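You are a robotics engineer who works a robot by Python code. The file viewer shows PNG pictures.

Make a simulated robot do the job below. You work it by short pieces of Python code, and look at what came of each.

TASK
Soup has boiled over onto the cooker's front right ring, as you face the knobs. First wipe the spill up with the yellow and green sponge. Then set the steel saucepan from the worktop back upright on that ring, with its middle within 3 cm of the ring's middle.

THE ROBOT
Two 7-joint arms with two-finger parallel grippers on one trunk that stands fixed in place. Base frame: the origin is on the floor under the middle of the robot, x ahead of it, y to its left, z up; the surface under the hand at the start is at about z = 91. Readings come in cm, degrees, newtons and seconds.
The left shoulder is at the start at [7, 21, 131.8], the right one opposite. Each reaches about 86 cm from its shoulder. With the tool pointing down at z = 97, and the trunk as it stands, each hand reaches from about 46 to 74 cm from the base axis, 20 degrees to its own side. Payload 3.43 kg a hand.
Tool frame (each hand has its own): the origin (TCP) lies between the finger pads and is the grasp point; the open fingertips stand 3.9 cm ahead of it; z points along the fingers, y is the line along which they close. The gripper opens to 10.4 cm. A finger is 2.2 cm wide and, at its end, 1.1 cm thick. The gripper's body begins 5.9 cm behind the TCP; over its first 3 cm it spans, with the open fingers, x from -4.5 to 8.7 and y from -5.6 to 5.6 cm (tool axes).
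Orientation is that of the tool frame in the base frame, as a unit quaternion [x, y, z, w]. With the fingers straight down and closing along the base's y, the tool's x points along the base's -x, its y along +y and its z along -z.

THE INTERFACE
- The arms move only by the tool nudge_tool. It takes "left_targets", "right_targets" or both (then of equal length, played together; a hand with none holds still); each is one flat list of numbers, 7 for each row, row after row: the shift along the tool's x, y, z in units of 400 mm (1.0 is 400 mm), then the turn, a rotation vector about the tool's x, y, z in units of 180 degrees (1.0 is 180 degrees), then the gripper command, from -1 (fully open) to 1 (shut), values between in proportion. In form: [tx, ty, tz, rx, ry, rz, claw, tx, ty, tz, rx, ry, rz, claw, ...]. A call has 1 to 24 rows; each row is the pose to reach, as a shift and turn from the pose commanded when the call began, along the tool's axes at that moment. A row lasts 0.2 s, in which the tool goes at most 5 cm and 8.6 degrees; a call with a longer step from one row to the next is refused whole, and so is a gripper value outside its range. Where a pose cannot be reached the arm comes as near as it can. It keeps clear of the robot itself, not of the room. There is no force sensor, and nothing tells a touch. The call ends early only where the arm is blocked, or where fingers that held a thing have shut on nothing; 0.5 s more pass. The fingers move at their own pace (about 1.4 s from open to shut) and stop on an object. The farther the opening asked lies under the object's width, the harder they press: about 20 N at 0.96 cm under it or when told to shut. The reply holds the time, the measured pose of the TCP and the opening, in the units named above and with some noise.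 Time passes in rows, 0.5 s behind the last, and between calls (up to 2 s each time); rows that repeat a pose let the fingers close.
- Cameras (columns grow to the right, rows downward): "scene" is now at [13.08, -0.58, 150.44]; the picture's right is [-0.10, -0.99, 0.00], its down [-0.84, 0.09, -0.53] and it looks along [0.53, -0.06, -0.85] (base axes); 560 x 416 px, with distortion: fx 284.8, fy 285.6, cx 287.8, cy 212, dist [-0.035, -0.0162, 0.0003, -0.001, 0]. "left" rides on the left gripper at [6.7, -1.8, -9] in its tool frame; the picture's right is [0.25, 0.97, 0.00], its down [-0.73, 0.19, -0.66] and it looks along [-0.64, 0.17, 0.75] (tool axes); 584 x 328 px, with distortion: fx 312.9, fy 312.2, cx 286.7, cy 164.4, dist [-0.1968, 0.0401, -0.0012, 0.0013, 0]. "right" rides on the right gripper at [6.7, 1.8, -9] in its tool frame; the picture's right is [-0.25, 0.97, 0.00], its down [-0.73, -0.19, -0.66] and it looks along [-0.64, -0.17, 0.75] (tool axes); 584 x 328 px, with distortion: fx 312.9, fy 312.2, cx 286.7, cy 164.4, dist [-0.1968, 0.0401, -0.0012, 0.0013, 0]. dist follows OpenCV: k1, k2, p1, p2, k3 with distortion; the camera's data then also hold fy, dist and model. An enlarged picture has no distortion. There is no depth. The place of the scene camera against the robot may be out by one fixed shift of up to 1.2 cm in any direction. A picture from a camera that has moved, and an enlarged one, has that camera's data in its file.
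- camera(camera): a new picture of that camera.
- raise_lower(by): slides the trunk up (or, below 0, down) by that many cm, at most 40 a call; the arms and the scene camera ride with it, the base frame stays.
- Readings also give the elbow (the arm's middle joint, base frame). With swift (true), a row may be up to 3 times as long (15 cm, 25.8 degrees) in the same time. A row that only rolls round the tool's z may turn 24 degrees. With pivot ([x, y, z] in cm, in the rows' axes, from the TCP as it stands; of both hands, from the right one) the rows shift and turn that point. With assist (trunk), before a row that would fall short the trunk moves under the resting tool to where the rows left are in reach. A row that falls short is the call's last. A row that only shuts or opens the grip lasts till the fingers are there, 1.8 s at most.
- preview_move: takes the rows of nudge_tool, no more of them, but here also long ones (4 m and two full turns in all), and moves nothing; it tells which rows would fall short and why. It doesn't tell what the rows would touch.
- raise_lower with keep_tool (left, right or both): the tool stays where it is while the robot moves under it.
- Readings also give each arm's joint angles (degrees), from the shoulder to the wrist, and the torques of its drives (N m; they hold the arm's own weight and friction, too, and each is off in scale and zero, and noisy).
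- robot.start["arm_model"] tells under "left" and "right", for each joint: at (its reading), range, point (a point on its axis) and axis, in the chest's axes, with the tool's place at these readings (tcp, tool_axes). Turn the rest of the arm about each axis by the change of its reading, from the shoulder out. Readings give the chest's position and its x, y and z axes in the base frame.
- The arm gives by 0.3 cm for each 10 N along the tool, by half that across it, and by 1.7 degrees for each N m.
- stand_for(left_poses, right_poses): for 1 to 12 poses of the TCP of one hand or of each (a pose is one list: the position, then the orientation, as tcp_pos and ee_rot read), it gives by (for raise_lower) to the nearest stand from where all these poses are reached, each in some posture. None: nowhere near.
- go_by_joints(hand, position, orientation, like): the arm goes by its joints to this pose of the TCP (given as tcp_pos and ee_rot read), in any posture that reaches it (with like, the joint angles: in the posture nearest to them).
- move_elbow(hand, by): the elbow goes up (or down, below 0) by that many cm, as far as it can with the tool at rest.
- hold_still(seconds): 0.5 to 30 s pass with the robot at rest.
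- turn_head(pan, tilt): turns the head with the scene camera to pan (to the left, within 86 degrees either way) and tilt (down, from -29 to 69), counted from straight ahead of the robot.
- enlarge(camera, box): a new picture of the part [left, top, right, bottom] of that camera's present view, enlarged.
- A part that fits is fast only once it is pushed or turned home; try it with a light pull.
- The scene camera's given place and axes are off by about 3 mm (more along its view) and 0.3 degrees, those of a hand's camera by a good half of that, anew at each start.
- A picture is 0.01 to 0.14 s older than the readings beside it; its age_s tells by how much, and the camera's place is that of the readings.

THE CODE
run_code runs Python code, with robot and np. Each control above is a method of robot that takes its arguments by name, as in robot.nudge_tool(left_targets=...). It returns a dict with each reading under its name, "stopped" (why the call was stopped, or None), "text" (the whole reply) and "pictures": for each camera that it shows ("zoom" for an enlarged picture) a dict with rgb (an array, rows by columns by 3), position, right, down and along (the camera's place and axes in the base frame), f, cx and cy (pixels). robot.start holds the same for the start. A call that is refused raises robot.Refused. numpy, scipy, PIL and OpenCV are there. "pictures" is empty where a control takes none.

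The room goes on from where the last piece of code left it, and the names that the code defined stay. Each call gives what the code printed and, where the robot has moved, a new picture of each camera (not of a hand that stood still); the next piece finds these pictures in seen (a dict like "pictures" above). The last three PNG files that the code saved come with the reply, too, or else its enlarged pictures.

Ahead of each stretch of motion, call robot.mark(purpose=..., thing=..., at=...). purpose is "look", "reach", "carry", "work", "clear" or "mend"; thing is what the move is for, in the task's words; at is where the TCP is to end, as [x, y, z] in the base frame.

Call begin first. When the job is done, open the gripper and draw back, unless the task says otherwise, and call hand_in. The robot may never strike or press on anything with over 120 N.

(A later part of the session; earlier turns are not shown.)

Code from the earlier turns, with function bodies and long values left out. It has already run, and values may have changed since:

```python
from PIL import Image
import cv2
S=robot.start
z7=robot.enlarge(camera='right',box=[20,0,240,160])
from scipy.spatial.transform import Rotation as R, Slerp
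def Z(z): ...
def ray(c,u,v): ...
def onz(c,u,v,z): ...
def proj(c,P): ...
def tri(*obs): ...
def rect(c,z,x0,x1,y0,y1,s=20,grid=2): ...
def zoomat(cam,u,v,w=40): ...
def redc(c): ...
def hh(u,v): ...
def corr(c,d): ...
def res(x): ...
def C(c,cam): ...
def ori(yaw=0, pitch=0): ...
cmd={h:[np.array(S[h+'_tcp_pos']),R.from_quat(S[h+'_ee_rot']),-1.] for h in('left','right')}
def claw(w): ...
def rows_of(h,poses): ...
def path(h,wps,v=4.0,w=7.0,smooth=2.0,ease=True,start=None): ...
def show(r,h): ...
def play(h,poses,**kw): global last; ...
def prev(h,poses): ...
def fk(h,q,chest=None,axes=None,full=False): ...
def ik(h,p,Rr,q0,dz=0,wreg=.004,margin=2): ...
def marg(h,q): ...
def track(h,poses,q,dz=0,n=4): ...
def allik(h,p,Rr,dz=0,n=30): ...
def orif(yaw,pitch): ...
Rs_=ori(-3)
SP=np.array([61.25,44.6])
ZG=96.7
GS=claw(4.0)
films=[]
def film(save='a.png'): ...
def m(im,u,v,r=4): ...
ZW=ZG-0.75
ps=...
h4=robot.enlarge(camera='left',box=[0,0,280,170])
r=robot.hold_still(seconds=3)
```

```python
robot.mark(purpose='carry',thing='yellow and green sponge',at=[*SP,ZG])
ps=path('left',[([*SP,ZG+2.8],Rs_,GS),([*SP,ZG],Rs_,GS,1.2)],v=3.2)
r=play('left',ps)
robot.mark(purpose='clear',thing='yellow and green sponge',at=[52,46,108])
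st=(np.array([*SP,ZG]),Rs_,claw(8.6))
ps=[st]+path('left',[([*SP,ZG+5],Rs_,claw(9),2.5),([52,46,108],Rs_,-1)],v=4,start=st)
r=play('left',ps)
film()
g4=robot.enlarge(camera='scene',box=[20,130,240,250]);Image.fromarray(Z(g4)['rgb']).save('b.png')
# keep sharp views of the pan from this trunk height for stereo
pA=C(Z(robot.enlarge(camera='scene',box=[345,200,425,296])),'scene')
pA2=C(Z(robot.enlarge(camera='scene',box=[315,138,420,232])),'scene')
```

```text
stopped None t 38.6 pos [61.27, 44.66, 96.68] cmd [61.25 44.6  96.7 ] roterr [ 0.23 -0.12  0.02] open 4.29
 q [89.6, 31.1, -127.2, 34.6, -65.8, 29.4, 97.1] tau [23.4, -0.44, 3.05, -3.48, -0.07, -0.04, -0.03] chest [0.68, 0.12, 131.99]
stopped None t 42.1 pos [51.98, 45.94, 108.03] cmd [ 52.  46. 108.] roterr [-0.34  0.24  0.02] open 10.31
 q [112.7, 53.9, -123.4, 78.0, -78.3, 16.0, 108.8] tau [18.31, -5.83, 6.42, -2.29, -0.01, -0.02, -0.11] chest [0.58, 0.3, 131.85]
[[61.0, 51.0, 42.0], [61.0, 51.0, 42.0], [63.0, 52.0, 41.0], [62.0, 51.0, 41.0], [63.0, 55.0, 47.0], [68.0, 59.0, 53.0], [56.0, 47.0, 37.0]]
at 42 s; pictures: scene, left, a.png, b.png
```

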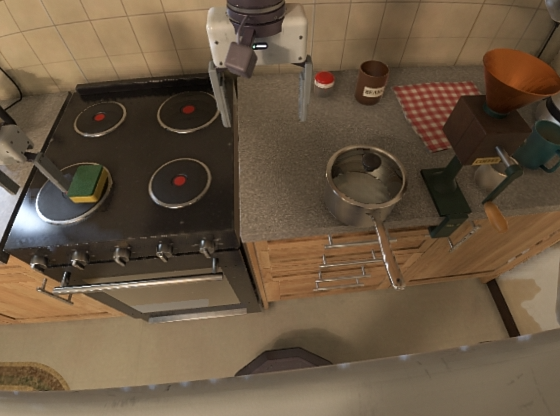

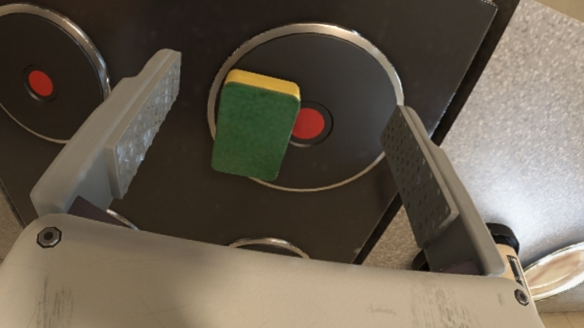

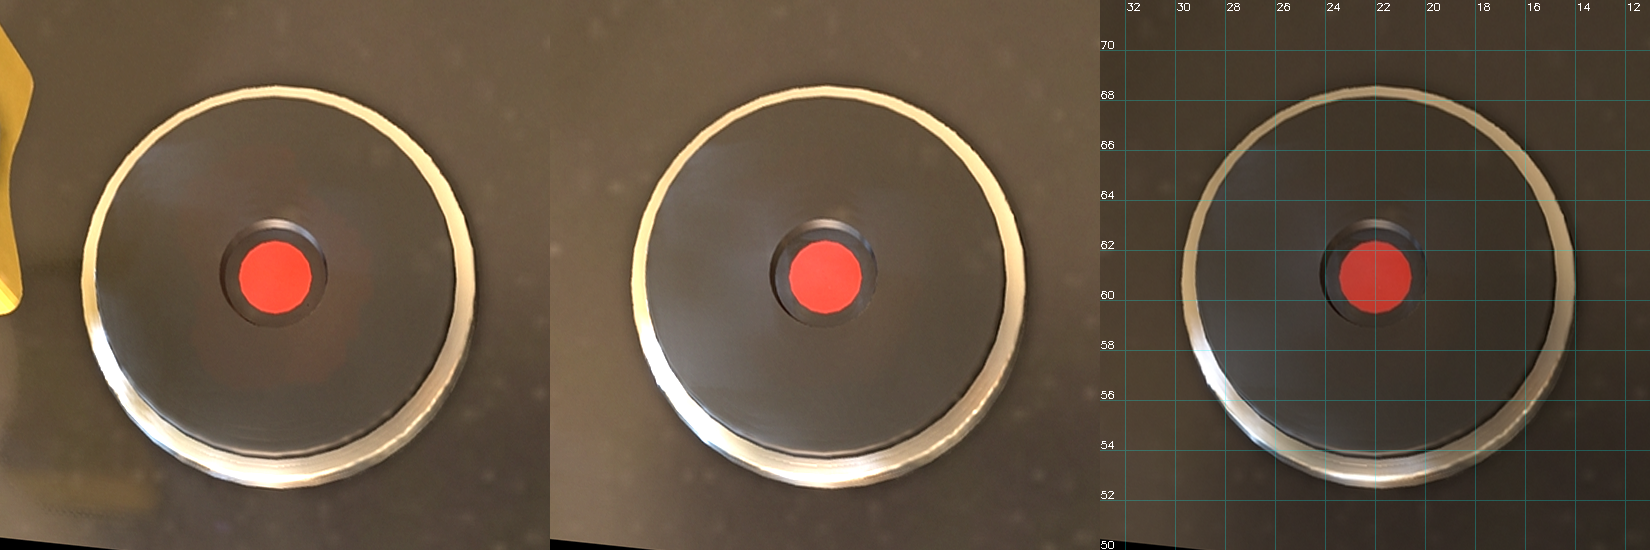

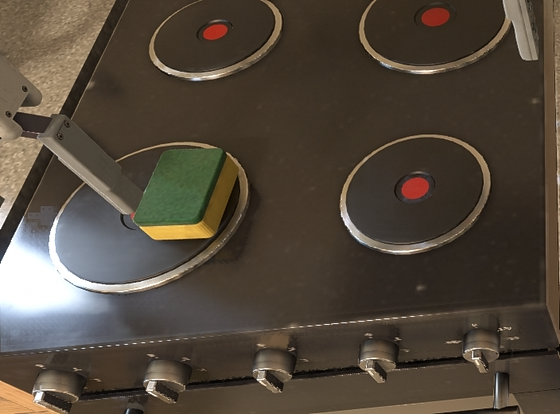

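```python
PAN=np.array([50.7,-21.8]);RING=np.array([61.0,22.1])
def pose7(p,Rr): return [float(v) for v in list(p)+list(Rr.as_quat())]
for pitch in (35,45,50,55,60):
    for yaw in (0,30,45):
        d=np.array([np.cos(np.radians(yaw)),np.sin(np.radians(yaw))])
        r=robot.stand_for(right_poses=[pose7([36,-21.4,101.5],orif(0,pitch)),pose7([36,-21.4,105],orif(0,pitch)),pose7([*(RING-14.7*d),102.5],orif(yaw,pitch))])
        print(pitch,yaw,r['text'][:150].replace('\n',' '))
for pitch in (45,50,55):
    print(pitch)
    for q,e in track('right',[([36,-21.4,109],orif(0,pitch))]*2+[([36,-21.4,101.5],orif(0,pitch)),([37,-21.4,106],orif(0,pitch)),([42,-5,106],orif(15,pitch)),([48.3,14.7,102.5],orif(30,pitch))],[75,34,-141,137,-46,-95,-4],12.5):
        print(q.round(0),round(e,2))
```

```text
35 0 by: None
35 30 by: 10.0
35 45 by: 10.0
45 0 by: None
45 30 by: 10.0
45 45 by: 10.0
50 0 by: 10.0
50 30 by: 10.0
50 45 by: 10.0
55 0 by: None
55 30 by: 10.0
55 45 by: 10.0
60 0 by: None
60 30 by: 10.0
60 45 by: 10.0
45
[  85.   36. -145.  142.  -28.  -91.  -21.] 1.68
[  75.   28. -145.  132.  -49.  -93.    6.] 0.16
[  81.   36. -141.  139.  -39.  -90.  -12.] 0.0
[  55.   33. -105.  128.   -1.  -83.  -87.] 0.02
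[  45.    6.  -85.   93.  -15.  -66. -102.] 0.01
50
[  81.   34. -145.  142.  -35. -100.  -12.] 1.27
[  72.   28. -145.  131.  -50. -100.    6.] 0.0
[  78.   34. -141.  138.  -44.  -98.   -6.] 0.0
[  71.   23. -121.  127.  -30.  -86.  -40.] 0.0
[  73.   -3. -122.   93.  -21.  -60.  -50.] 0.0
55
[  78.   33. -145.  142.  -38. -108.   -9.] 0.63
[  69.   27. -145.  129.  -50. -107.    7.] 0.0
[  74.   33. -142.  137.  -46. -106.   -3.] 0.0
[  74.   17. -128.  126.  -41.  -91.  -21.] 0.0
[  84.  -17. -143.   93.  -20.  -61.  -23.] 0.0
at 42 s; pictures: scene
```

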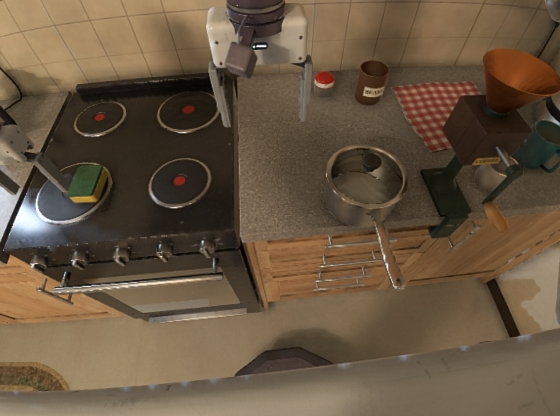

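```python
robot.mark(purpose='reach',thing='steel saucepan',at=[36,-21.4,101.5])
r=robot.raise_lower(by=12.2);print(r['text']);last=r
for h in('left','right'): cmd[h][0]=cmd[h][0]+[0,0,12.2]
sB=C(robot.camera(camera='scene')['pictures']['scene'],'scene')
uv=proj(sB,[[43,-21.5,99],[25,-21.4,101.5]]);print(uv)
pB=C(Z(robot.enlarge(camera='scene',box=[int(uv[0,0]-25),int(uv[0,1]-12),int(uv[1,0]+25),int(uv[1,1]+8)])),'scene')
Image.fromarray(np.hstack([cv2.resize(c['rgb'][:,130:430],None,fx=2,fy=2,interpolation=cv2.INTER_CUBIC) for c in (pA,pB)])).save('a.png')
Image.fromarray(np.hstack([rect(c,101.5,22,46,-27,-15,s=30) for c in (pA,pB)])).save('b.png')
```

```text
clock: 44.1
left_tcp_pos: [52.03, 45.92, 120.22]
left_ee_rot: [0.028, 1.0, -0.003, -0.001]
left_opening: 10.31
left_joint angles: [113.0, 53.8, -123.9, 78.2, -78.0, 16.2, 108.9]
left_joint torques: [18.3, -5.38, 7.34, -2.19, -0.07, -0.1, 0.02]
left_elbow: [28.91, 48.25, 151.34]
right_tcp_pos: [48.42, -0.96, 135.88]
right_ee_rot: [0.0, 1.0, -0.001, -0.001]
right_opening: 10.4
right_joint angles: [123.0, 7.0, -100.2, 91.0, -83.6, 32.4, 172.9]
right_joint torques: [20.43, 2.78, 6.28, -4.7, 0.09, -0.04, 0.44]
right_elbow: [37.32, -22.04, 162.65]
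trunk travel left (down, up): [-93.5, 0.5]
chest position: [0.67, 0.22, 143.86]
chest axes: [[1.0, 0.0, -0.0046], [0.0, 1.0, -0.002], [0.0046, 0.002, 1.0]]
head pan, tilt: [-5.9, 57.8]
[[359.18 236.54]
 [381.46 308.96]]
at 44 s; pictures: scene, right, left, a.png, b.png
```

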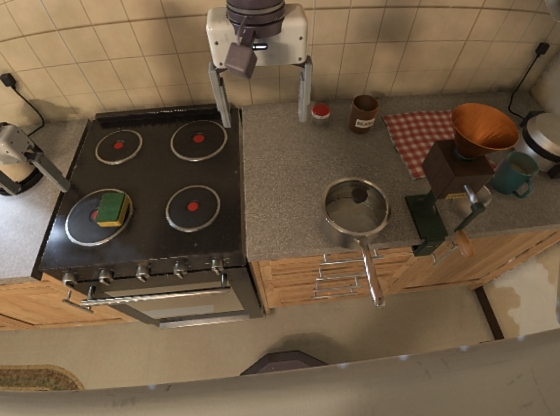

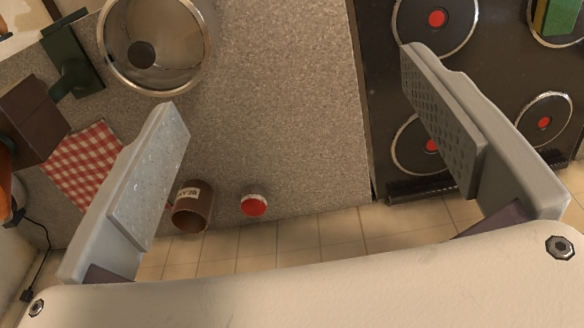

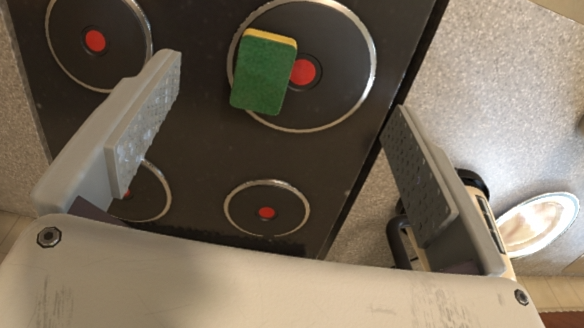

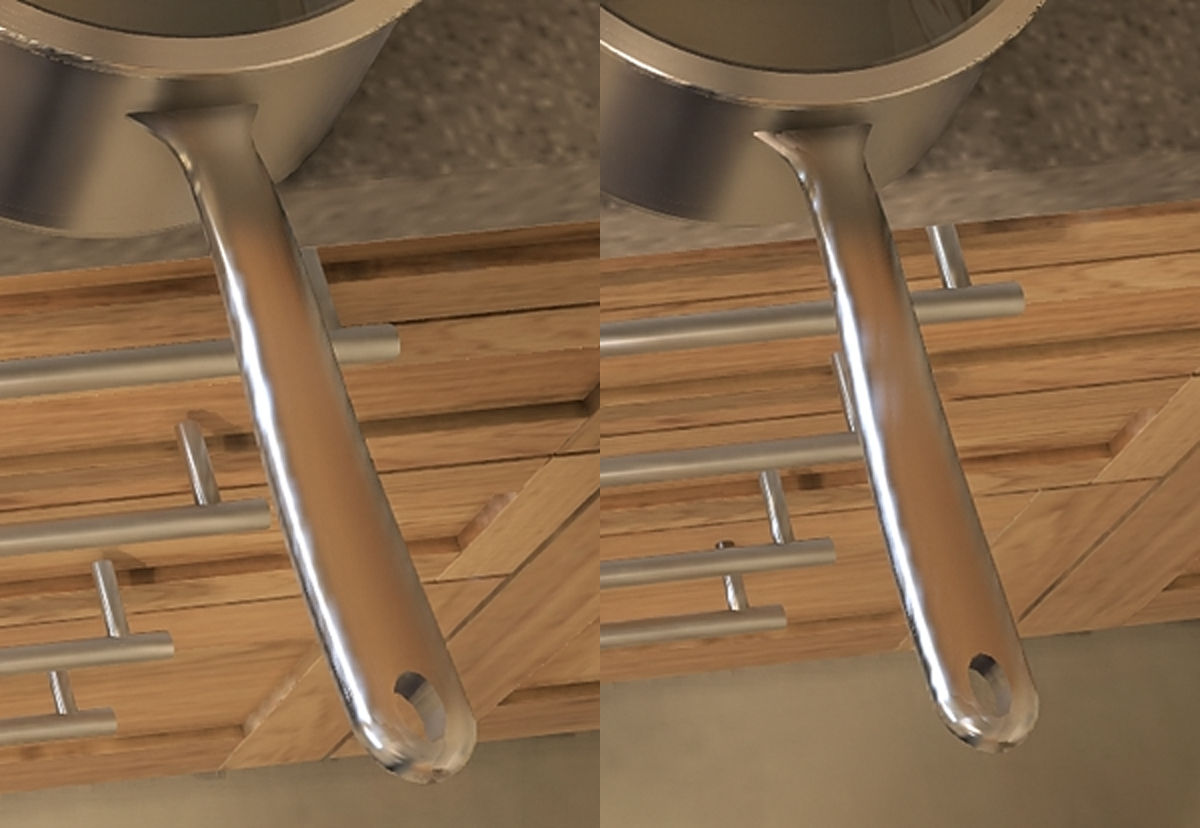

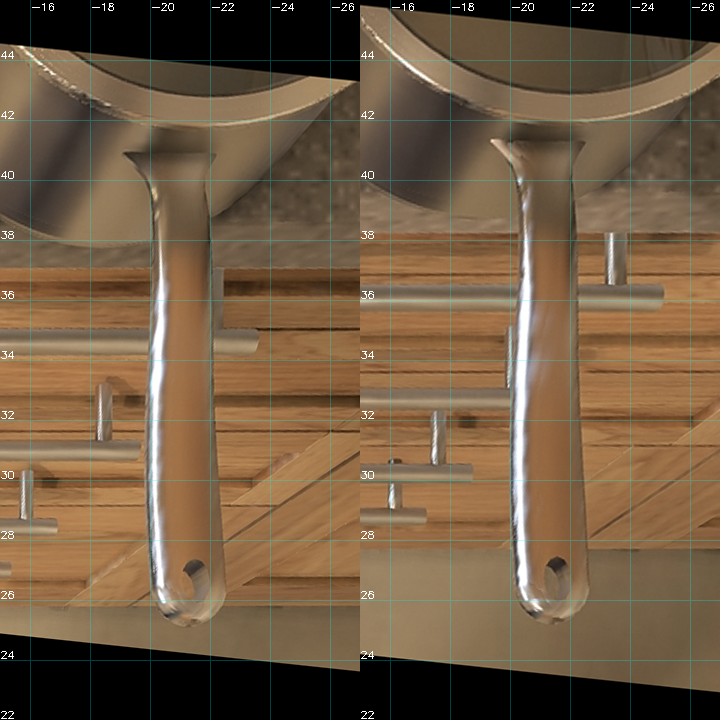

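```python
fa=lambda u,v:(pA,130+(u-.5)/2,(v-.5)/2)
fb=lambda u,v:(pB,130+(u-600-.5)/2,(v-.5)/2)
for n,a,b in (('rootL',(128,114),(752,133)),('rootR',(258,104),(871,123)),('hole',(408,671),(980,653)),('tip',(432,783),(1001,753))):
    print(n,tri(fa(*a),fb(*b)))
rB=C(Z(robot.enlarge(camera='right',box=[70,0,240,110])),'right')
pB2=C(Z(robot.enlarge(camera='scene',box=[312,170,402,252])),'scene')
Image.fromarray(np.vstack([np.hstack([rect(c,h,39,62,-33,-10,s=17) for c in (pA2,pB2,C(Z(z7),'right'),rB)]) for h in (101.1,91)])).save('b.png')
```

```text
rootL (array([ 42.86, -20.38,  98.17]), [0.05, 0.05])
rootR (array([ 43.02, -23.87,  97.77]), [0.02, 0.02])
hole (array([ 27.65, -21.88, 100.61]), [0.02, 0.02])
tip (array([ 25.49, -21.95,  99.93]), [0.01, 0.01])
at 44 s; pictures: b.png
```

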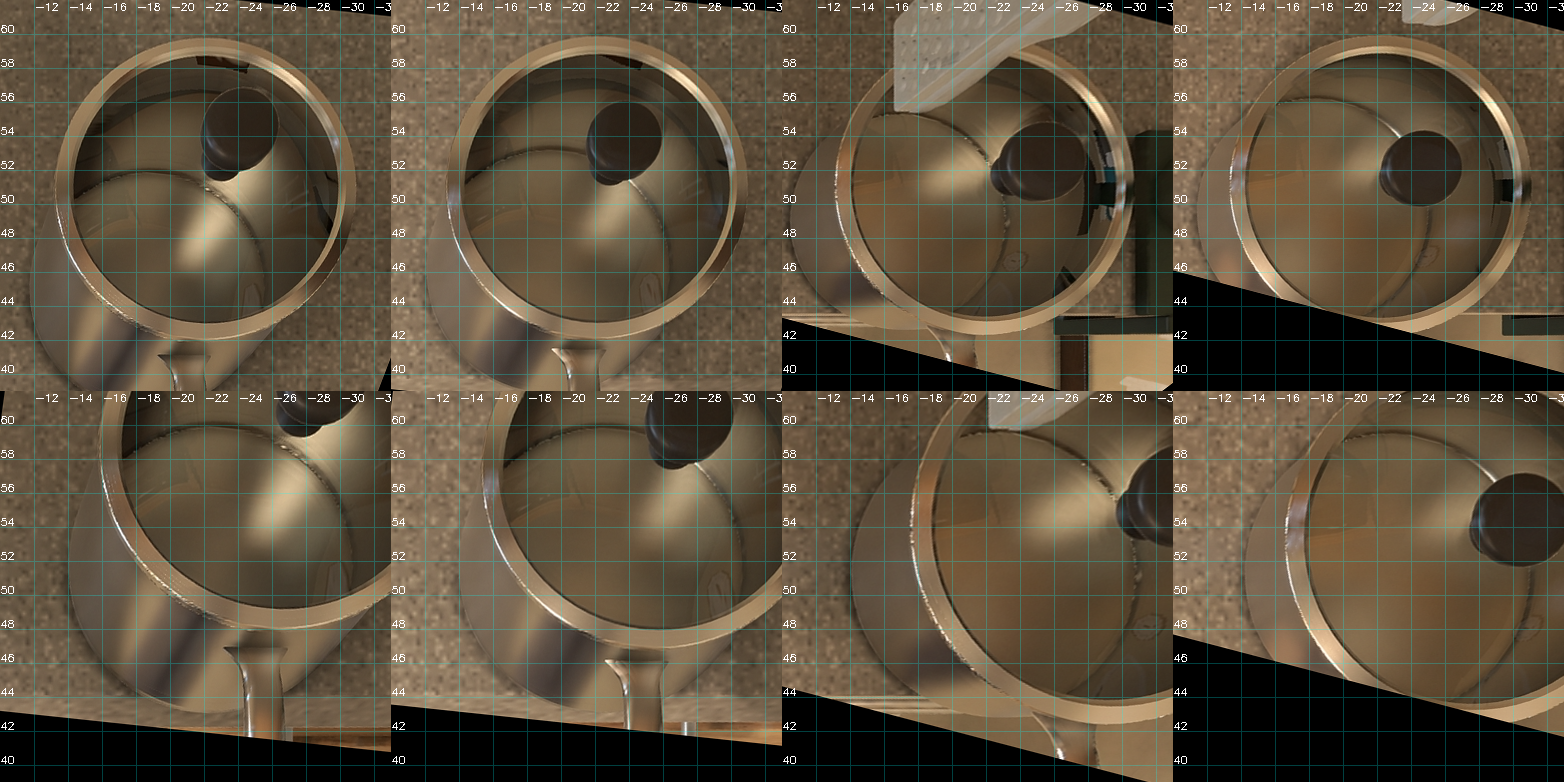

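```python
sA=C(S['pictures']['scene'],'scene')
def crop(c,b,s=4): return cv2.resize(c['rgb'][b[1]:b[3],b[0]:b[2]],None,fx=s,fy=s,interpolation=cv2.INTER_CUBIC)
Image.fromarray(np.hstack([crop(sA,[400,40,560,270]),crop(sB,[400,40,560,270])])).save('a.png')
```

```text
at 44 s; pictures: a.png
```

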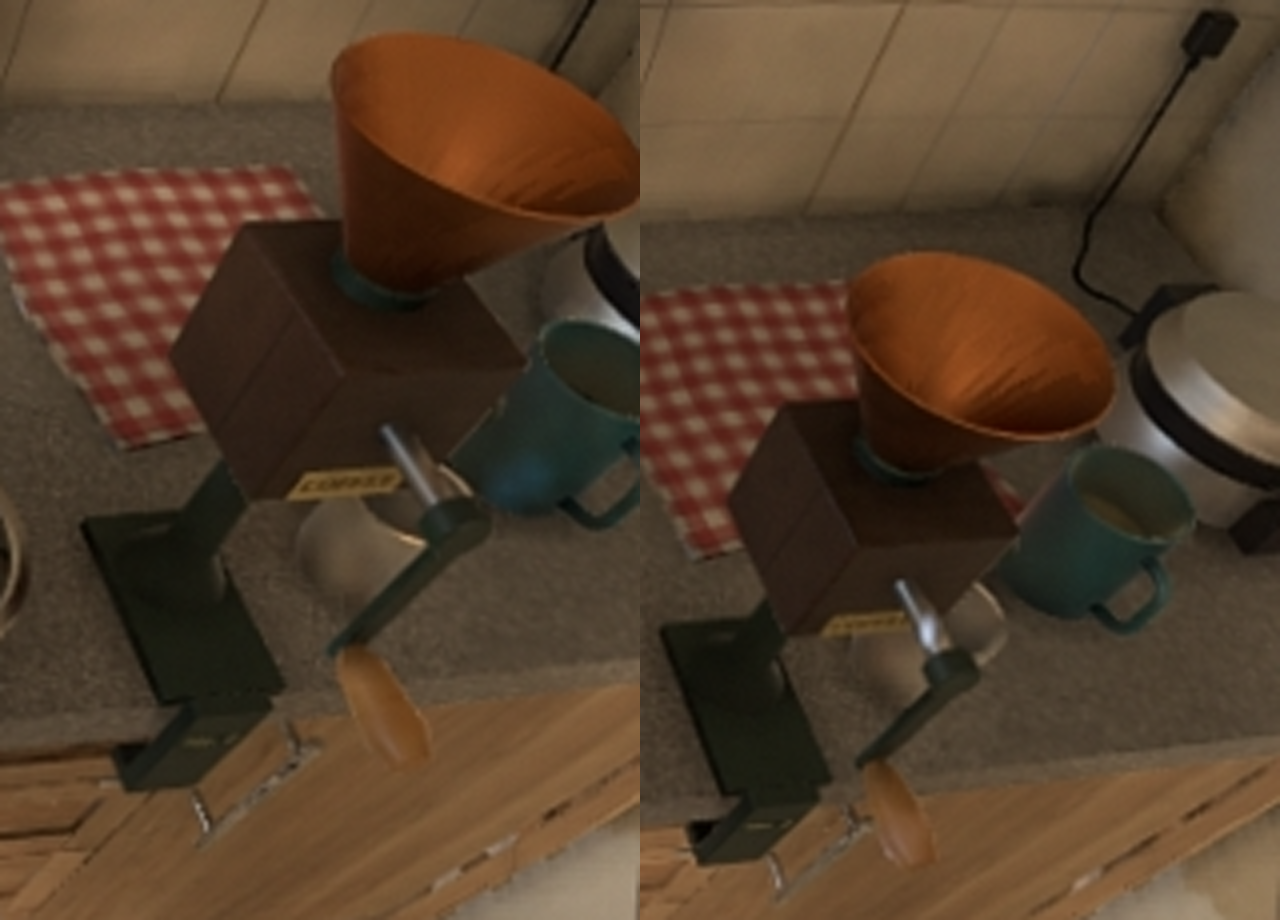

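```python
ga=lambda u,v:(sA,400+(u-1.5)/4,40+(v-1.5)/4)
gb=lambda u,v:(sB,400+(u-640-1.5)/4,40+(v-1.5)/4)
G={}
for n,a,b in (('box top near left',(343,374),(856,546)),('box top near right',(526,365),(1018,535)),('box top far left',(245,224),(787,405)),('box bot near left',(251,500),(786,635)),('hub',(458,525),(952,674)),('crank end',(412,762),(916,860)),('funnel',(487,127),(981,347))):
    G[n]=tri(ga(*a),gb(*b))[0];print(n,tri(ga(*a),gb(*b)))
zf=G['funnel'][2]
print([onz(*gb(*p),zf) for p in ((848,300),(935,254),(1114,380),(1030,440),(900,400))])
q0=np.array(last['right_joint angles']);ch=np.array(last['chest position'])
for p,pt in (([36.9,-22,100.4],53),([37.5,-22,107],53),([37,-21,104],53)):
    print(p,pt)
    for q in allik('right',p,orif(0,pt),12.05,n=30): print('    ',q.round(0),fk('right',q,ch,full=True)[2][[3,4,5]].round(0).tolist())
```

```text
box top near left (array([ 47.44, -39.96, 114.65]), [0.04, 0.04])
box top near right (array([ 47.22, -49.28, 114.82]), [0.0, 0.0])
box top far left (array([ 57.9 , -40.12, 114.71]), [0.06, 0.06])
box bot near left (array([ 47.38, -39.9 , 106.28]), [0.12, 0.12])
hub (array([ 40.78, -44.07, 111.73]), [0.03, 0.03])
crank end (array([ 34.  , -44.4 , 102.39]), [0.19, 0.19])
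funnel (array([ 53.06, -44.87, 123.1 ]), [0.04, 0.04])
[array([ 56.95, -39.34, 123.1 ]), array([ 60.22, -45.9 , 123.1 ]), array([ 50.28, -50.96, 123.1 ]), array([ 46.71, -44.22, 123.1 ]), array([ 49.77, -38.87, 123.1 ])]
[36.9, -22, 100.4] 53
     [ -23.   32.  -35.  128.   38.  -44. -170.] [[-3.0, -38.0, 114.0], [14.0, -23.0, 111.0], [21.0, -22.0, 112.0]]
     [  -6.   44.  -63.  127.   61.  -46. -167.] [[5.0, -44.0, 116.0], [14.0, -23.0, 111.0], [21.0, -22.0, 112.0]]
     [  13.   47.  -92.  127.   80.  -48. -164.] [[13.0, -45.0, 118.0], [14.0, -23.0, 111.0], [21.0, -22.0, 112.0]]
[37.5, -22, 107] 53
     [  64.   45. -117.  140.  -63. -100.   -9.] [[31.0, -44.0, 131.0], [27.0, -23.0, 124.0], [22.0, -22.0, 119.0]]
     [ -1.  41. -67. 141.  82. -54. 168.] [[8.0, -42.0, 115.0], [15.0, -21.0, 117.0], [22.0, -22.0, 119.0]]
     [ -28.   -4.   11.  139.  -19.  -57. -170.] [[-7.0, -19.0, 111.0], [15.0, -23.0, 116.0], [22.0, -22.0, 119.0]]
     [ -21.  -19.   31.  140.  -49.  -56. -163.] [[-3.0, -11.0, 111.0], [15.0, -24.0, 117.0], [22.0, -22.0, 119.0]]
     [ 47.  49. -92. 141. -78. -98. -11.] [[26.0, -46.0, 126.0], [27.0, -23.0, 124.0], [22.0, -22.0, 119.0]]
     [  79.   34. -143.  140.  -44. -101.   -5.] [[37.0, -39.0, 136.0], [27.0, -23.0, 124.0], [22.0, -22.0, 119.0]]
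[37, -21, 104] 53
     [  55.   42. -111.  135.  -73. -102.   -2.] [[30.0, -43.0, 127.0], [27.0, -21.0, 121.0], [21.0, -21.0, 116.0]]
     [  75.   29. -145.  135.  -43. -103.   -1.] [[37.0, -37.0, 133.0], [27.0, -21.0, 121.0], [21.0, -21.0, 116.0]]
at 44 s; pictures: none, as the robot has not moved
```

```python
PITCH=53;Rp=orif(0,PITCH)
pre=np.array([37.5,-22,106.5])
q1,e=ik('right',pre,Rp,[68,40,-126,139,-57,-100,-7],12.05);print(q1,e)
for s in np.linspace(0,1,11):
    t,Rt,pts,_=fk('right',q0*(1-s)+q1*s,ch,full=True);print('   ',t.round(0),Rt[:,2].round(2),Rt[:,0].round(2),pts[3].round(0),pts[5].round(0))
for q,e in track('right',[(pre,Rp),([36.9,-22,100.4],Rp),([37.5,-21,104.5],Rp),([42,-5,105],orif(15,PITCH)),([48.7,15,101.3],orif(30,PITCH))],q1,12.05):
    print(q.round(0),round(e,2))
```

```text
[  69.28   41.72 -126.5   139.09  -58.16 -100.48   -5.57] 0.0004343193833797132
    [ 48.  -1. 136.] [ 0.  0. -1.] [-1. -0. -0.] [ 37. -22. 163.] [ 48.  -1. 156.]
    [ 51.  -4. 131.] [ 0.12 -0.03 -0.99] [-0.94 -0.33 -0.1 ] [ 39. -24. 160.] [ 49.  -4. 151.]
    [ 53.  -7. 126.] [ 0.23 -0.05 -0.97] [-0.77 -0.63 -0.15] [ 40. -27. 156.] [ 49.  -6. 145.]
    [ 54.  -9. 121.] [ 0.33 -0.06 -0.94] [-0.51 -0.85 -0.13] [ 41. -29. 153.] [ 48.  -8. 140.]
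    [ 54. -11. 117.] [ 0.42 -0.06 -0.9 ] [-0.22 -0.98 -0.04] [ 41. -31. 150.] [ 46. -10. 135.]
    [ 53. -13. 113.] [ 0.51 -0.04 -0.86] [ 0.08 -0.99  0.09] [ 41. -33. 146.] [ 43. -13. 130.]
    [ 51. -15. 110.] [ 0.58 -0.02 -0.81] [ 0.33 -0.91  0.26] [ 40. -35. 143.] [ 40. -15. 126.]
    [ 49. -17. 108.] [ 0.65 -0.   -0.76] [ 0.51 -0.74  0.43] [ 39. -37. 140.] [ 36. -17. 123.]
    [ 45. -18. 107.] [ 0.7   0.01 -0.71] [ 0.61 -0.52  0.59] [ 37. -39. 137.] [ 31. -19. 121.]
    [ 42. -20. 106.] [ 0.75  0.01 -0.66] [ 0.64 -0.27  0.72] [ 35. -41. 134.] [ 27. -20. 119.]
    [ 38. -22. 106.] [ 0.8 -0.  -0.6] [0.6 0.  0.8] [ 33. -43. 132.] [ 22. -22. 118.]
[  65.   32. -134.  127.  -67. -104.   14.] 0.0
[  67.   38. -127.  135.  -59. -101.   -3.] 0.0
[  68.   20. -117.  125.  -55.  -90.  -18.] 0.0
[  84.  -18. -143.   91.  -22.  -58.  -21.] 0.01
at 44 s; pictures: none, as the robot has not moved
```

```python
p0,R0,_=cmd['right']
pre=np.array([37.3,-21.6,107.3])
rel=(R0.inv()*Rp).as_rotvec()
mid=R0*R.from_rotvec(rel*.5)
if mid.apply([1,0,0])[1]>0:
    rel=rel/np.linalg.norm(rel)*(np.linalg.norm(rel)-2*np.pi)
print(np.degrees(rel))
wts=np.ones(24);wts[0]=wts[-1]=.4;wts[1]=wts[-2]=.8
ss=np.cumsum(wts)/wts.sum()
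c1=np.array([42,-8,119.])
ap=[]
for s in ss:
    p=(1-s)**2*p0+2*s*(1-s)*c1+s*s*pre
    ap.append((p,R0*R.from_rotvec(rel*s),-1+(claw(6)+1)*s))
q=q0
for p,Rr,g in ap:
    q,e=ik('right',p,Rr,q,12.05,margin=0.5)
    w_=(1-g)*10.4/4+1.1
    tips=p+Rr.apply([[sx,sy*w_,3.9] for sx in(-1.1,1.1) for sy in(-1,1)])
    print(p.round(1),q.round(0),round(e,2),'tip zmin',tips[:,2].min().round(1),'knob dist',np.linalg.norm(tips-[51.1,-22,104.5],axis=1).min().round(1))
r=prev('right',ap)
r=prev('right',ap[1::2]+[([36.9,-22,100.4],Rp,0),([37.5,-21,104.5],Rp,0),([42,-5,105],orif(15,PITCH),0),([48.7,15,105],orif(30,PITCH),0),([48.7,15,101.3],orif(30,PITCH),0)])
```

```text
[  80.32    0.   -161.09]
[ 48.3  -1.3 135.3] [ 123.    6. -102.   90.  -83.   32.  169.] 0.0 tip zmin 131.3 knob dist 30.7
[ 47.8  -1.8 134.1] [ 123.    5. -104.   91.  -83.   32.  165.] 0.0 tip zmin 129.8 knob dist 29.7
[ 47.2  -2.5 132.7] [ 122.    3. -105.   94.  -83.   30.  160.] 0.0 tip zmin 128.0 knob dist 28.4
[ 46.7  -3.2 131.2] [ 122.    2. -107.   97.  -83.   28.  156.] 0.0 tip zmin 126.2 knob dist 27.2
[ 46.1  -3.9 129.8] [ 122.    1. -108.  100.  -83.   26.  152.] 0.0 tip zmin 124.5 knob dist 26.0
[ 45.6  -4.6 128.4] [ 121.   -0. -110.  103.  -83.   23.  148.] 0.0 tip zmin 122.8 knob dist 24.8
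[ 45.   -5.4 127. ] [ 121.   -1. -111.  107.  -83.   20.  145.] 0.0 tip zmin 121.2 knob dist 23.7
[ 44.5  -6.2 125.6] [ 120.   -3. -113.  110.  -83.   17.  142.] 0.0 tip zmin 119.7 knob dist 22.6
[ 44.   -7.  124.2] [ 119.   -4. -115.  114.  -83.   13.  139.] 0.0 tip zmin 118.3 knob dist 21.5
[ 43.5  -7.9 122.9] [ 118.   -6. -116.  118.  -83.    9.  137.] 0.0 tip zmin 116.9 knob dist 20.5
[ 43.   -8.8 121.6] [ 117.   -8. -119.  122.  -83.    5.  136.] 0.0 tip zmin 115.6 knob dist 19.4
[ 42.5  -9.7 120.3] [ 116.  -10. -122.  125.  -83.   -0.  134.] 0.0 tip zmin 114.4 knob dist 18.4
[ 42.  -10.6 119. ] [ 115.  -12. -125.  129.  -83.   -5.  133.] 0.0 tip zmin 113.3 knob dist 17.4
[ 41.5 -11.6 117.8] [ 113.  -16. -129.  132.  -83.  -10.  133.] 0.0 tip zmin 112.2 knob dist 16.2
[ 41.  -12.5 116.6] [ 111.  -19. -134.  135.  -83.  -16.  134.] 0.0 tip zmin 111.1 knob dist 15.0
[ 40.5 -13.5 115.4] [ 109.  -22. -140.  138.  -83.  -22.  133.] 0.34 tip zmin 110.2 knob dist 14.0
[ 40.  -14.6 114.2] [ 107.  -22. -144.  140.  -83.  -28.  129.] 1.41 tip zmin 109.2 knob dist 13.1
[ 39.6 -15.6 113. ] [ 105.  -22. -146.  140.  -83.  -32.  123.] 2.6 tip zmin 108.3 knob dist 12.4
[ 39.1 -16.7 111.9] [ 105.  -22. -146.  141.  -83.  -33.  116.] 4.32 tip zmin 107.5 knob dist 11.8
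[ 38.7 -17.8 110.7] [ 103.  -13. -146.  141.  -83.  -41.  101.] 5.93 tip zmin 106.6 knob dist 11.3
[ 38.2 -19.  109.6] [  95.    9. -146.  140.  -83.  -66.   73.] 6.7 tip zmin 105.8 knob dist 11.0
[ 37.8 -20.2 108.6] [  80.   34. -143.  142.  -18. -103.  -22.] 0.02 tip zmin 105.0 knob dist 10.8
[ 37.5 -21.1 107.7] [  82.   32. -146.  141.  -30. -102.  -12.] 0.0 tip zmin 104.4 knob dist 10.8
[ 37.3 -21.6 107.3] [  81.   32. -146.  140.  -38. -102.   -7.] 0.0 tip zmin 104.1 knob dist 10.8
right hand would fall short: row 16, 17, 18, 19, 20, 21, 22, 23, 24 (row 16: the arm would meet the robot's body; short by 0.6 cm and 3.0 degrees; another posture of the arm reaches the last pose; with assist the robot looks for a place from which the rows are in reach)
right hand would fall short: row 8, 9, 10, 11, 12, 13, 14, 15, 16, 17 (row 8: the arm would meet the robot's body; short by 0.6 cm and 3.0 degrees; another posture of the arm reaches the last pose; with assist the robot looks for a place from which the rows are in reach)
at 44 s; pictures: scene
```

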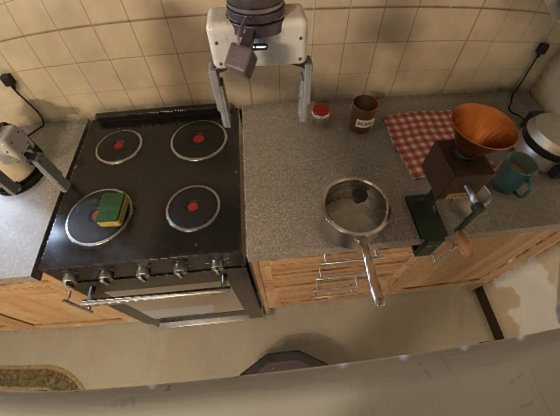

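```python
for tgt,Rt_ in (([42,-9,112],Rp),([41,-12,111],Rp),([43,-14,113],Rp)):
    q1,e=ik('right',np.array(tgt,float),Rt_,[72,30,-122,138,-45,-95,-20],12.05);print(tgt,q1,e)
    for s in np.linspace(0,1,9):
        t,Rt,pts,_=fk('right',q0*(1-s)+q1*s,ch,full=True)
        tips=t+np.array([[sx,sy*6.3,3.9] for sx in(-1.1,1.1) for sy in(-1,1)])@Rt.T
        print('   ',t.round(0),'tip zmin',tips[:,2].min().round(1),'knob dist',np.linalg.norm(tips-[51.1,-22,104.5],axis=1).min().round(1),pts[3].round(0))
    for q,e in track('right',[(tgt,Rt_),(pre,Rp),([36.9,-22,100.4],Rp)],q1,12.05):
        print(q.round(0),round(e,2))
```

```text
[42, -9, 112] [  60.17   32.88 -105.73  136.99   -6.49 -103.53  -70.52] 0.013374108271309134
    [ 48.  -1. 136.] tip zmin 132.2 knob dist 31.3 [ 37. -22. 163.]
    [ 51.   0. 130.] tip zmin 125.9 knob dist 27.5 [ 40. -24. 158.]
    [ 53.   2. 125.] tip zmin 119.8 knob dist 29.2 [ 41. -26. 154.]
    [ 53.   4. 121.] tip zmin 114.8 knob dist 28.6 [ 42. -28. 149.]
    [ 52.   5. 119.] tip zmin 111.4 knob dist 27.1 [ 42. -30. 144.]
    [ 51.   5. 117.] tip zmin 109.6 knob dist 24.9 [ 41. -32. 139.]
    [ 49.   2. 116.] tip zmin 108.7 knob dist 20.9 [ 39. -34. 135.]
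    [ 46.  -3. 114.] tip zmin 108.5 knob dist 15.0 [ 37. -36. 131.]
    [ 42.  -9. 112.] tip zmin 108.8 knob dist 10.2 [ 34. -38. 128.]
[  68.   43. -124.  141.  -55. -100.  -11.] 0.01
[  64.   32. -134.  127.  -68. -104.   14.] 0.0
[41, -12, 111] [  64.43   36.49 -112.65  139.    -12.34 -101.31  -59.85] 0.011844062501009063
    [ 48.  -1. 136.] tip zmin 132.2 knob dist 31.3 [ 37. -22. 163.]
    [ 51.  -1. 130.] tip zmin 125.8 knob dist 26.8 [ 39. -25. 159.]
    [ 53.   0. 125.] tip zmin 119.5 knob dist 27.1 [ 41. -27. 154.]
    [ 54.   1. 120.] tip zmin 114.1 knob dist 25.4 [ 41. -29. 150.]
    [ 53.   2. 117.] tip zmin 110.2 knob dist 22.9 [ 41. -31. 145.]
    [ 51.   1. 115.] tip zmin 107.8 knob dist 20.3 [ 40. -34. 141.]
    [ 49.  -2. 114.] tip zmin 106.6 knob dist 16.4 [ 39. -36. 137.]
    [ 46.  -6. 112.] tip zmin 106.7 knob dist 11.2 [ 37. -38. 133.]
    [ 41. -12. 111.] tip zmin 107.8 knob dist 8.7 [ 34. -40. 130.]
[  71.   42. -127.  141.  -53. -101.  -10.] 0.0
[  66.   31. -137.  127.  -65. -104.   14.] 0.0
[43, -14, 113] [  69.28   41.48 -114.36  140.18   -3.98  -96.18  -68.04] 0.01794163689318161
    [ 48.  -1. 136.] tip zmin 132.2 knob dist 31.3 [ 37. -22. 163.]
    [ 52.  -1. 130.] tip zmin 126.3 knob dist 27.2 [ 39. -25. 159.]
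    [ 53.   0. 126.] tip zmin 120.5 knob dist 27.9 [ 40. -28. 155.]
    [ 54.   1. 122.] tip zmin 115.4 knob dist 25.8 [ 41. -30. 151.]
    [ 53.   1. 119.] tip zmin 112.0 knob dist 23.2 [ 41. -33. 147.]
    [ 52.  -0. 117.] tip zmin 109.9 knob dist 20.3 [ 40. -35. 143.]
    [ 50.  -3. 116.] tip zmin 109.0 knob dist 16.1 [ 38. -38. 139.]
    [ 47.  -8. 115.] tip zmin 109.1 knob dist 10.7 [ 36. -40. 136.]
    [ 43. -14. 113.] tip zmin 109.8 knob dist 7.8 [ 33. -42. 133.]
[  71.   42. -128.  141.  -52. -101.  -10.] 0.01
[  66.   31. -138.  127.  -64. -103.   14.] 0.0
at 44 s; pictures: none, as the robot has not moved
```

```python
robot.mark(purpose='reach',thing='steel saucepan',at=[36.9,-22,100.4])
tgt=np.array([41.5,-12,112.])
q1,e=ik('right',tgt,Rp,[72,33,-124,139,-25,-100,-40],12.05);print(q1,e)
try:
    r=robot.go_by_joints(hand='right',position=tgt.tolist(),orientation=Rp.as_quat().tolist(),like=q1.tolist())
    cmd['right']=[tgt,Rp,-1.];print(r['text']);last=r
    r=prev('right',[(pre,Rp,0),([36.9,-22,100.4],Rp,0),([37.5,-21,104.5],Rp,0),([42,-5,105],orif(15,PITCH),0),([48.7,15,105],orif(30,PITCH),0),([48.7,15,101.3],orif(30,PITCH),0)])
except robot.Refused as ex: print('refused',ex)
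```

```text
[  68.95   35.75 -117.45  139.75   -4.56 -101.07  -63.55] 0.007206742756316093
clock: 49.8
left_tcp_pos: [51.9, 45.7, 120.29]
left_ee_rot: [0.028, 1.0, -0.003, -0.001]
left_opening: 10.31
left_joint angles: [112.9, 53.8, -124.0, 77.9, -77.9, 16.3, 108.7]
left_joint torques: [18.25, -5.14, 6.62, -2.74, 0.09, -0.08, -0.08]
left_elbow: [28.91, 48.25, 151.34]
right_tcp_pos: [41.5, -11.88, 112.18]
right_ee_rot: [0.895, 0.0, 0.445, -0.003]
right_opening: 10.4
right_joint angles: [65.9, 36.9, -113.5, 140.6, -8.7, -101.8, -62.7]
right_joint torques: [13.95, 1.72, 4.82, 2.65, 0.79, -0.64, 0.38]
right_elbow: [34.1, -40.15, 130.58]
trunk travel left (down, up): [-93.5, 0.5]
chest position: [0.5, 0.15, 144.01]
chest axes: [[1.0, 0.0, -0.0037], [0.0, 1.0, -0.001], [0.0037, 0.001, 1.0]]
head pan, tilt: [-5.9, 57.8]
every row is in reach
at 50 s; pictures: scene, right
```

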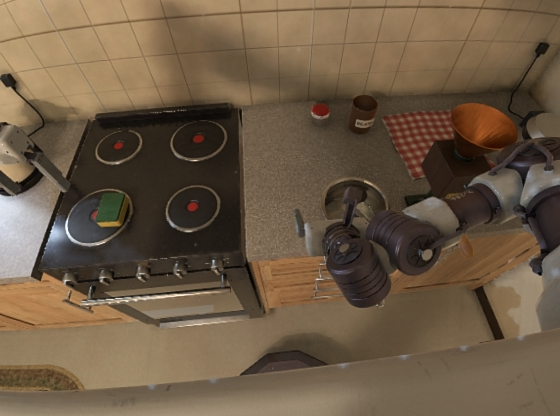

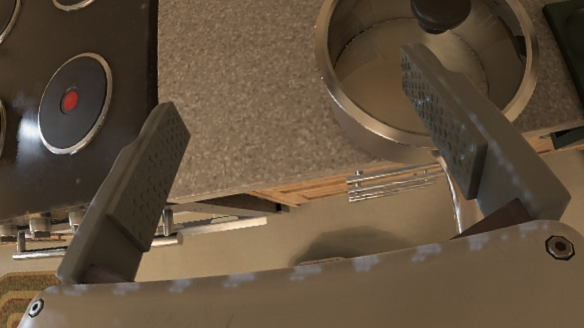

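```python
rC=C(Z(robot.enlarge(camera='right',box=[370,120,530,240])),'right')
pre=np.array([36.9,-22,105.3])
ps=path('right',[([37.3,-21.5,107.3],Rp,claw(6.2)),(pre,Rp,claw(5.8),1.5)],v=2.2)
r=play('right',ps)
rD=C(Z(robot.enlarge(camera='right',box=[160,40,460,280])),'right')
Image.fromarray(cv2.resize(rD['rgb'],None,fx=2,fy=2,interpolation=cv2.INTER_CUBIC)).save('a.png')
Image.fromarray(np.hstack([rect(c,99,22,46,-27,-16,s=30,grid=1) for c in (pA,pB,rC,rD)])).save('b.png')
```

```text
stopped None t 52.0 pos [36.81, -22.17, 105.24] cmd [ 36.9 -22.  105.3] roterr [ 0.1  -0.08  0.05] open 5.89
 q [65.5, 41.2, -126.0, 137.9, -62.1, -103.7, -1.7] tau [12.52, 2.1, 3.02, 2.61, 0.3, -1.2, 0.32] chest [0.48, 0.11, 144.0]
at 52 s; pictures: scene, right, a.png, b.png
```

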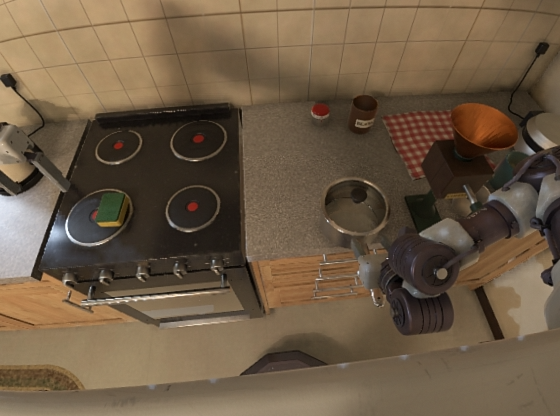

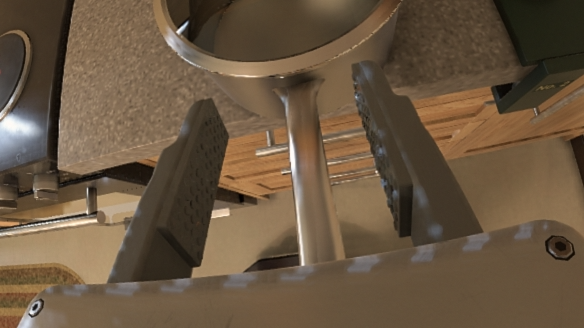

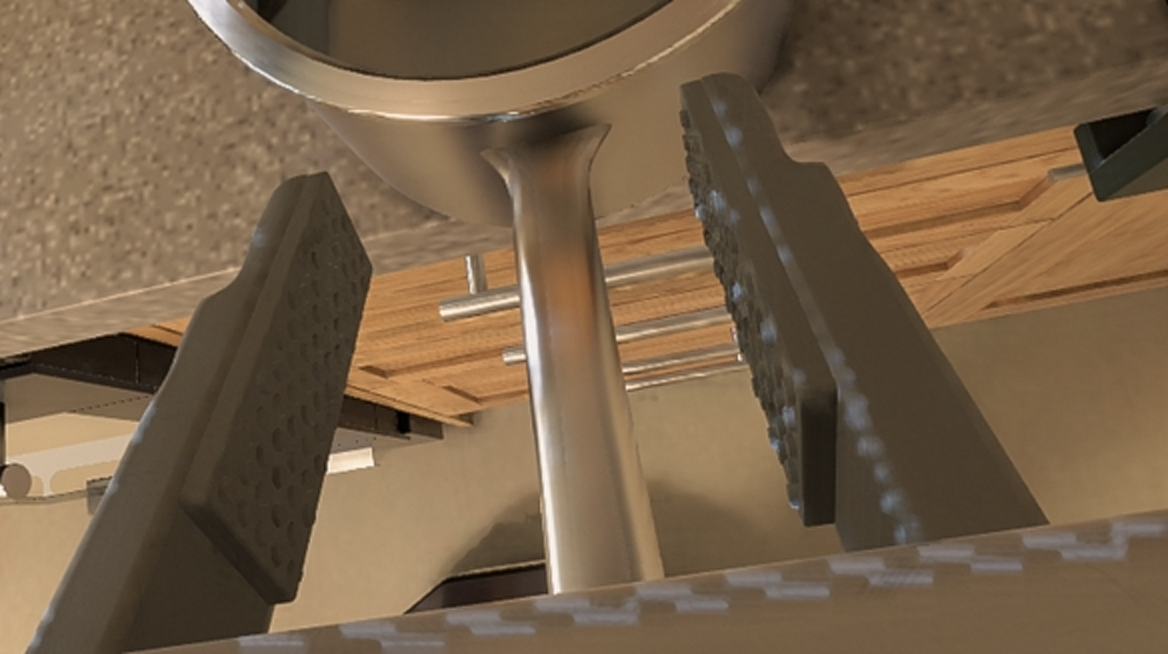

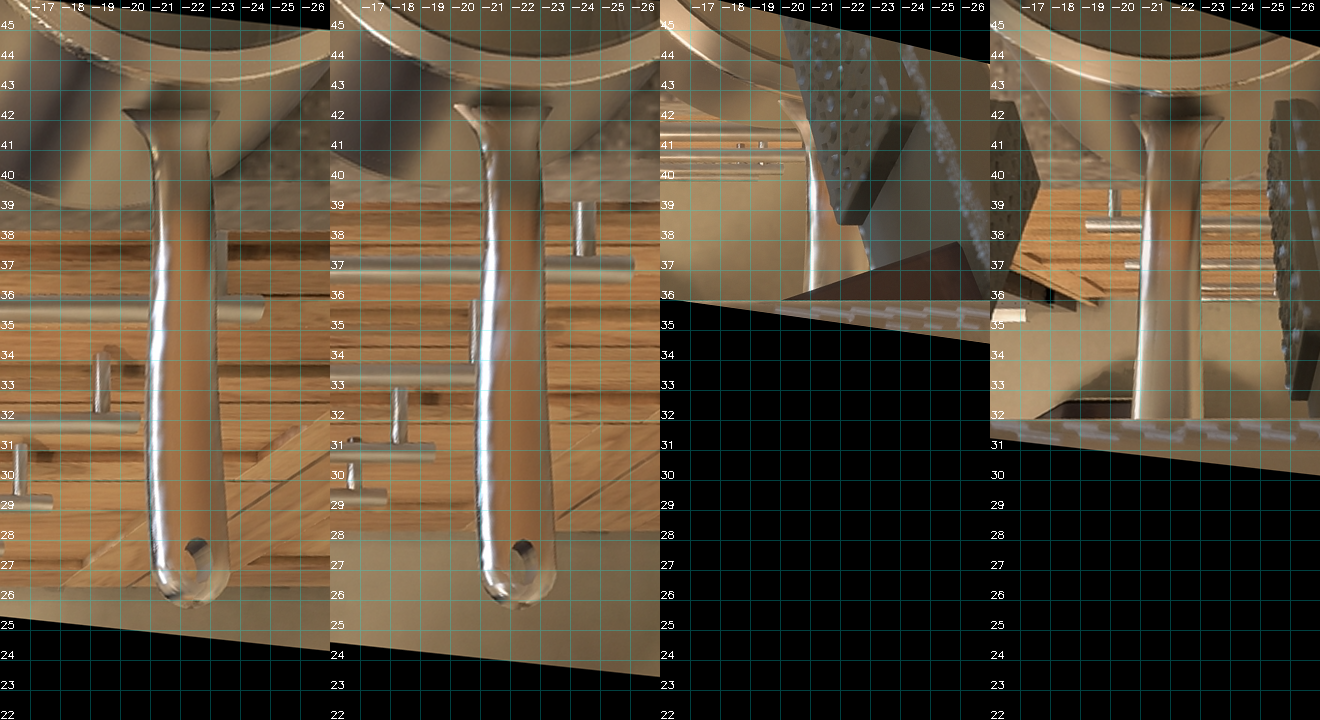

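```python
GP=np.array([37.25,-22.03,100.35]);Rg=orif(-0.6,PITCH)
robot.mark(purpose='reach',thing='steel saucepan',at=GP.tolist())
ps=path('right',[(GP,Rg,claw(4.6))],v=1.8)+[(GP,Rg,1.)]
r=play('right',ps);rgrip=r
rE=C(Z(robot.enlarge(camera='right',box=[100,0,500,280])),'right')
sE=C(Z(robot.enlarge(camera='scene',box=[305,165,425,320])),'scene')
```

```text
stopped None t 54.3 pos [37.36, -22.11, 100.33] cmd [ 37.25 -22.03 100.35] roterr [-0.1  -0.08  0.04] open 2.06
 q [62.6, 33.6, -131.2, 126.8, -70.1, -104.3, 14.2] tau [12.4, 2.5, 2.57, 2.8, 0.1, -0.78, 0.27] chest [0.46, 0.13, 144.0]
at 54 s; pictures: scene, right, 094_zoom.png, 095_zoom.png
```

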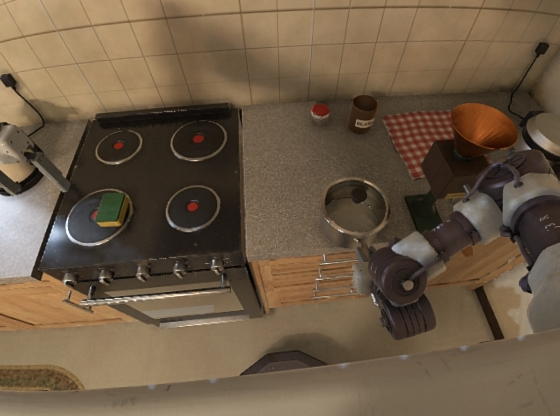

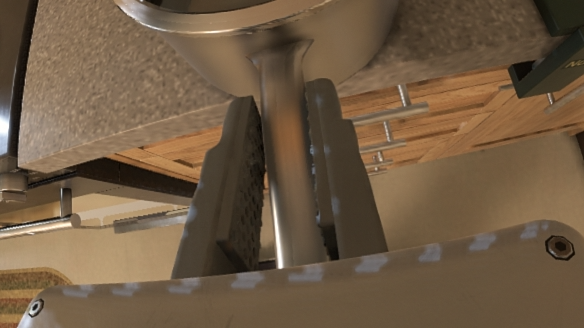

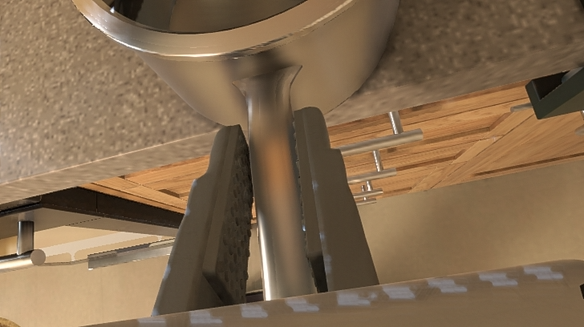

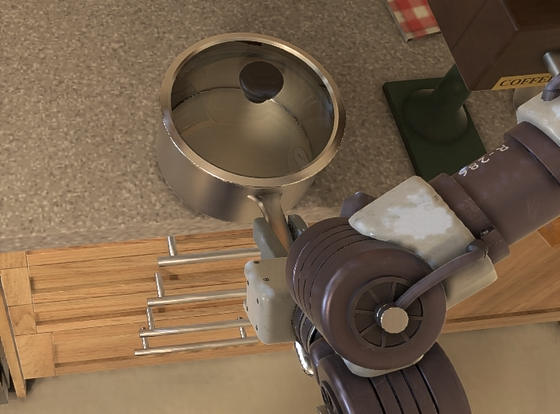

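```python
robot.mark(purpose='carry',thing='steel saucepan',at=[49,15.2,101.3])
ps=path('right',[(GP+[0,0,2],Rg,1.,0.8),(GP+[1.2,0.5,4.2],Rg,1.,1.1)])
r=play('right',ps);rlift=r
rF=C(Z(robot.enlarge(camera='right',box=[100,0,500,280])),'right')
sF=C(Z(robot.enlarge(camera='scene',box=[305,165,425,320])),'scene')
```

```text
stopped None t 56.6 pos [38.39, -21.74, 104.44] cmd [ 38.45 -21.53 104.55] roterr [-0.15  0.43  0.14] open 1.96
 q [65.6, 39.9, -123.8, 135.0, -63.6, -100.3, -1.0] tau [16.39, 2.37, 5.52, 3.75, 0.25, -2.72, 0.28] chest [0.57, 0.0, 144.06]
at 57 s; pictures: scene, right, 098_zoom.png, 099_zoom.png
```

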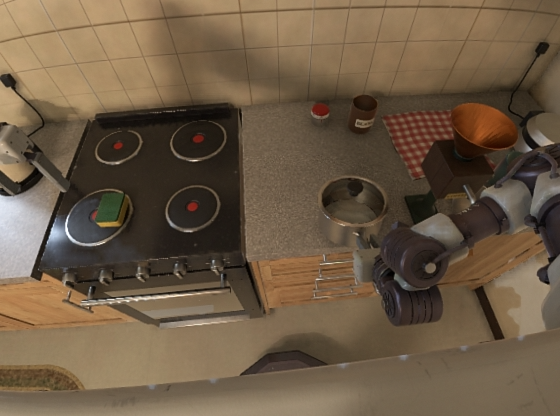

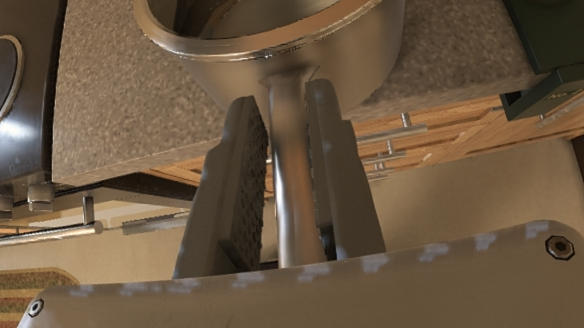

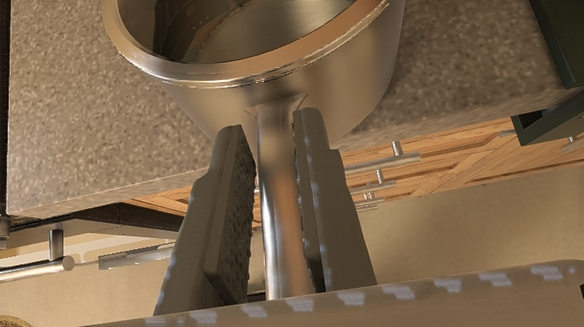

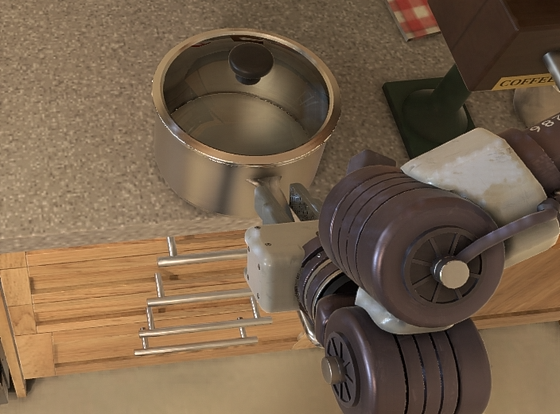

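```python
sF2=C(Z(robot.enlarge(camera='scene',box=[310,168,400,252])),'scene')
up=lambda c:cv2.resize(c['rgb'],None,fx=2,fy=2,interpolation=cv2.INTER_CUBIC)
Image.fromarray(up(sF2)).save('a.png');Image.fromarray(np.vstack([up(rE),up(rF)])).save('b.png');Image.fromarray(up(pB2)).save('c.png')
print(tri((rE,232,84),(sE,249,195),fa(128,114),(rD,240.5,75.5)))
print(tri((rE,302,65),fa(258,104),(rD,305,62)))
print(tri((rF,245,108),(sF,248,179)))
```

```text
(array([ 42.77, -20.49,  98.11]), [0.11, 0.16, 0.1, 0.13])
(array([ 42.73, -23.78,  97.99]), [0.0, 0.13, 0.13])
(array([ 43.2 , -20.02, 100.97]), [0.03, 0.03])
at 57 s; pictures: a.png, b.png, c.png
```

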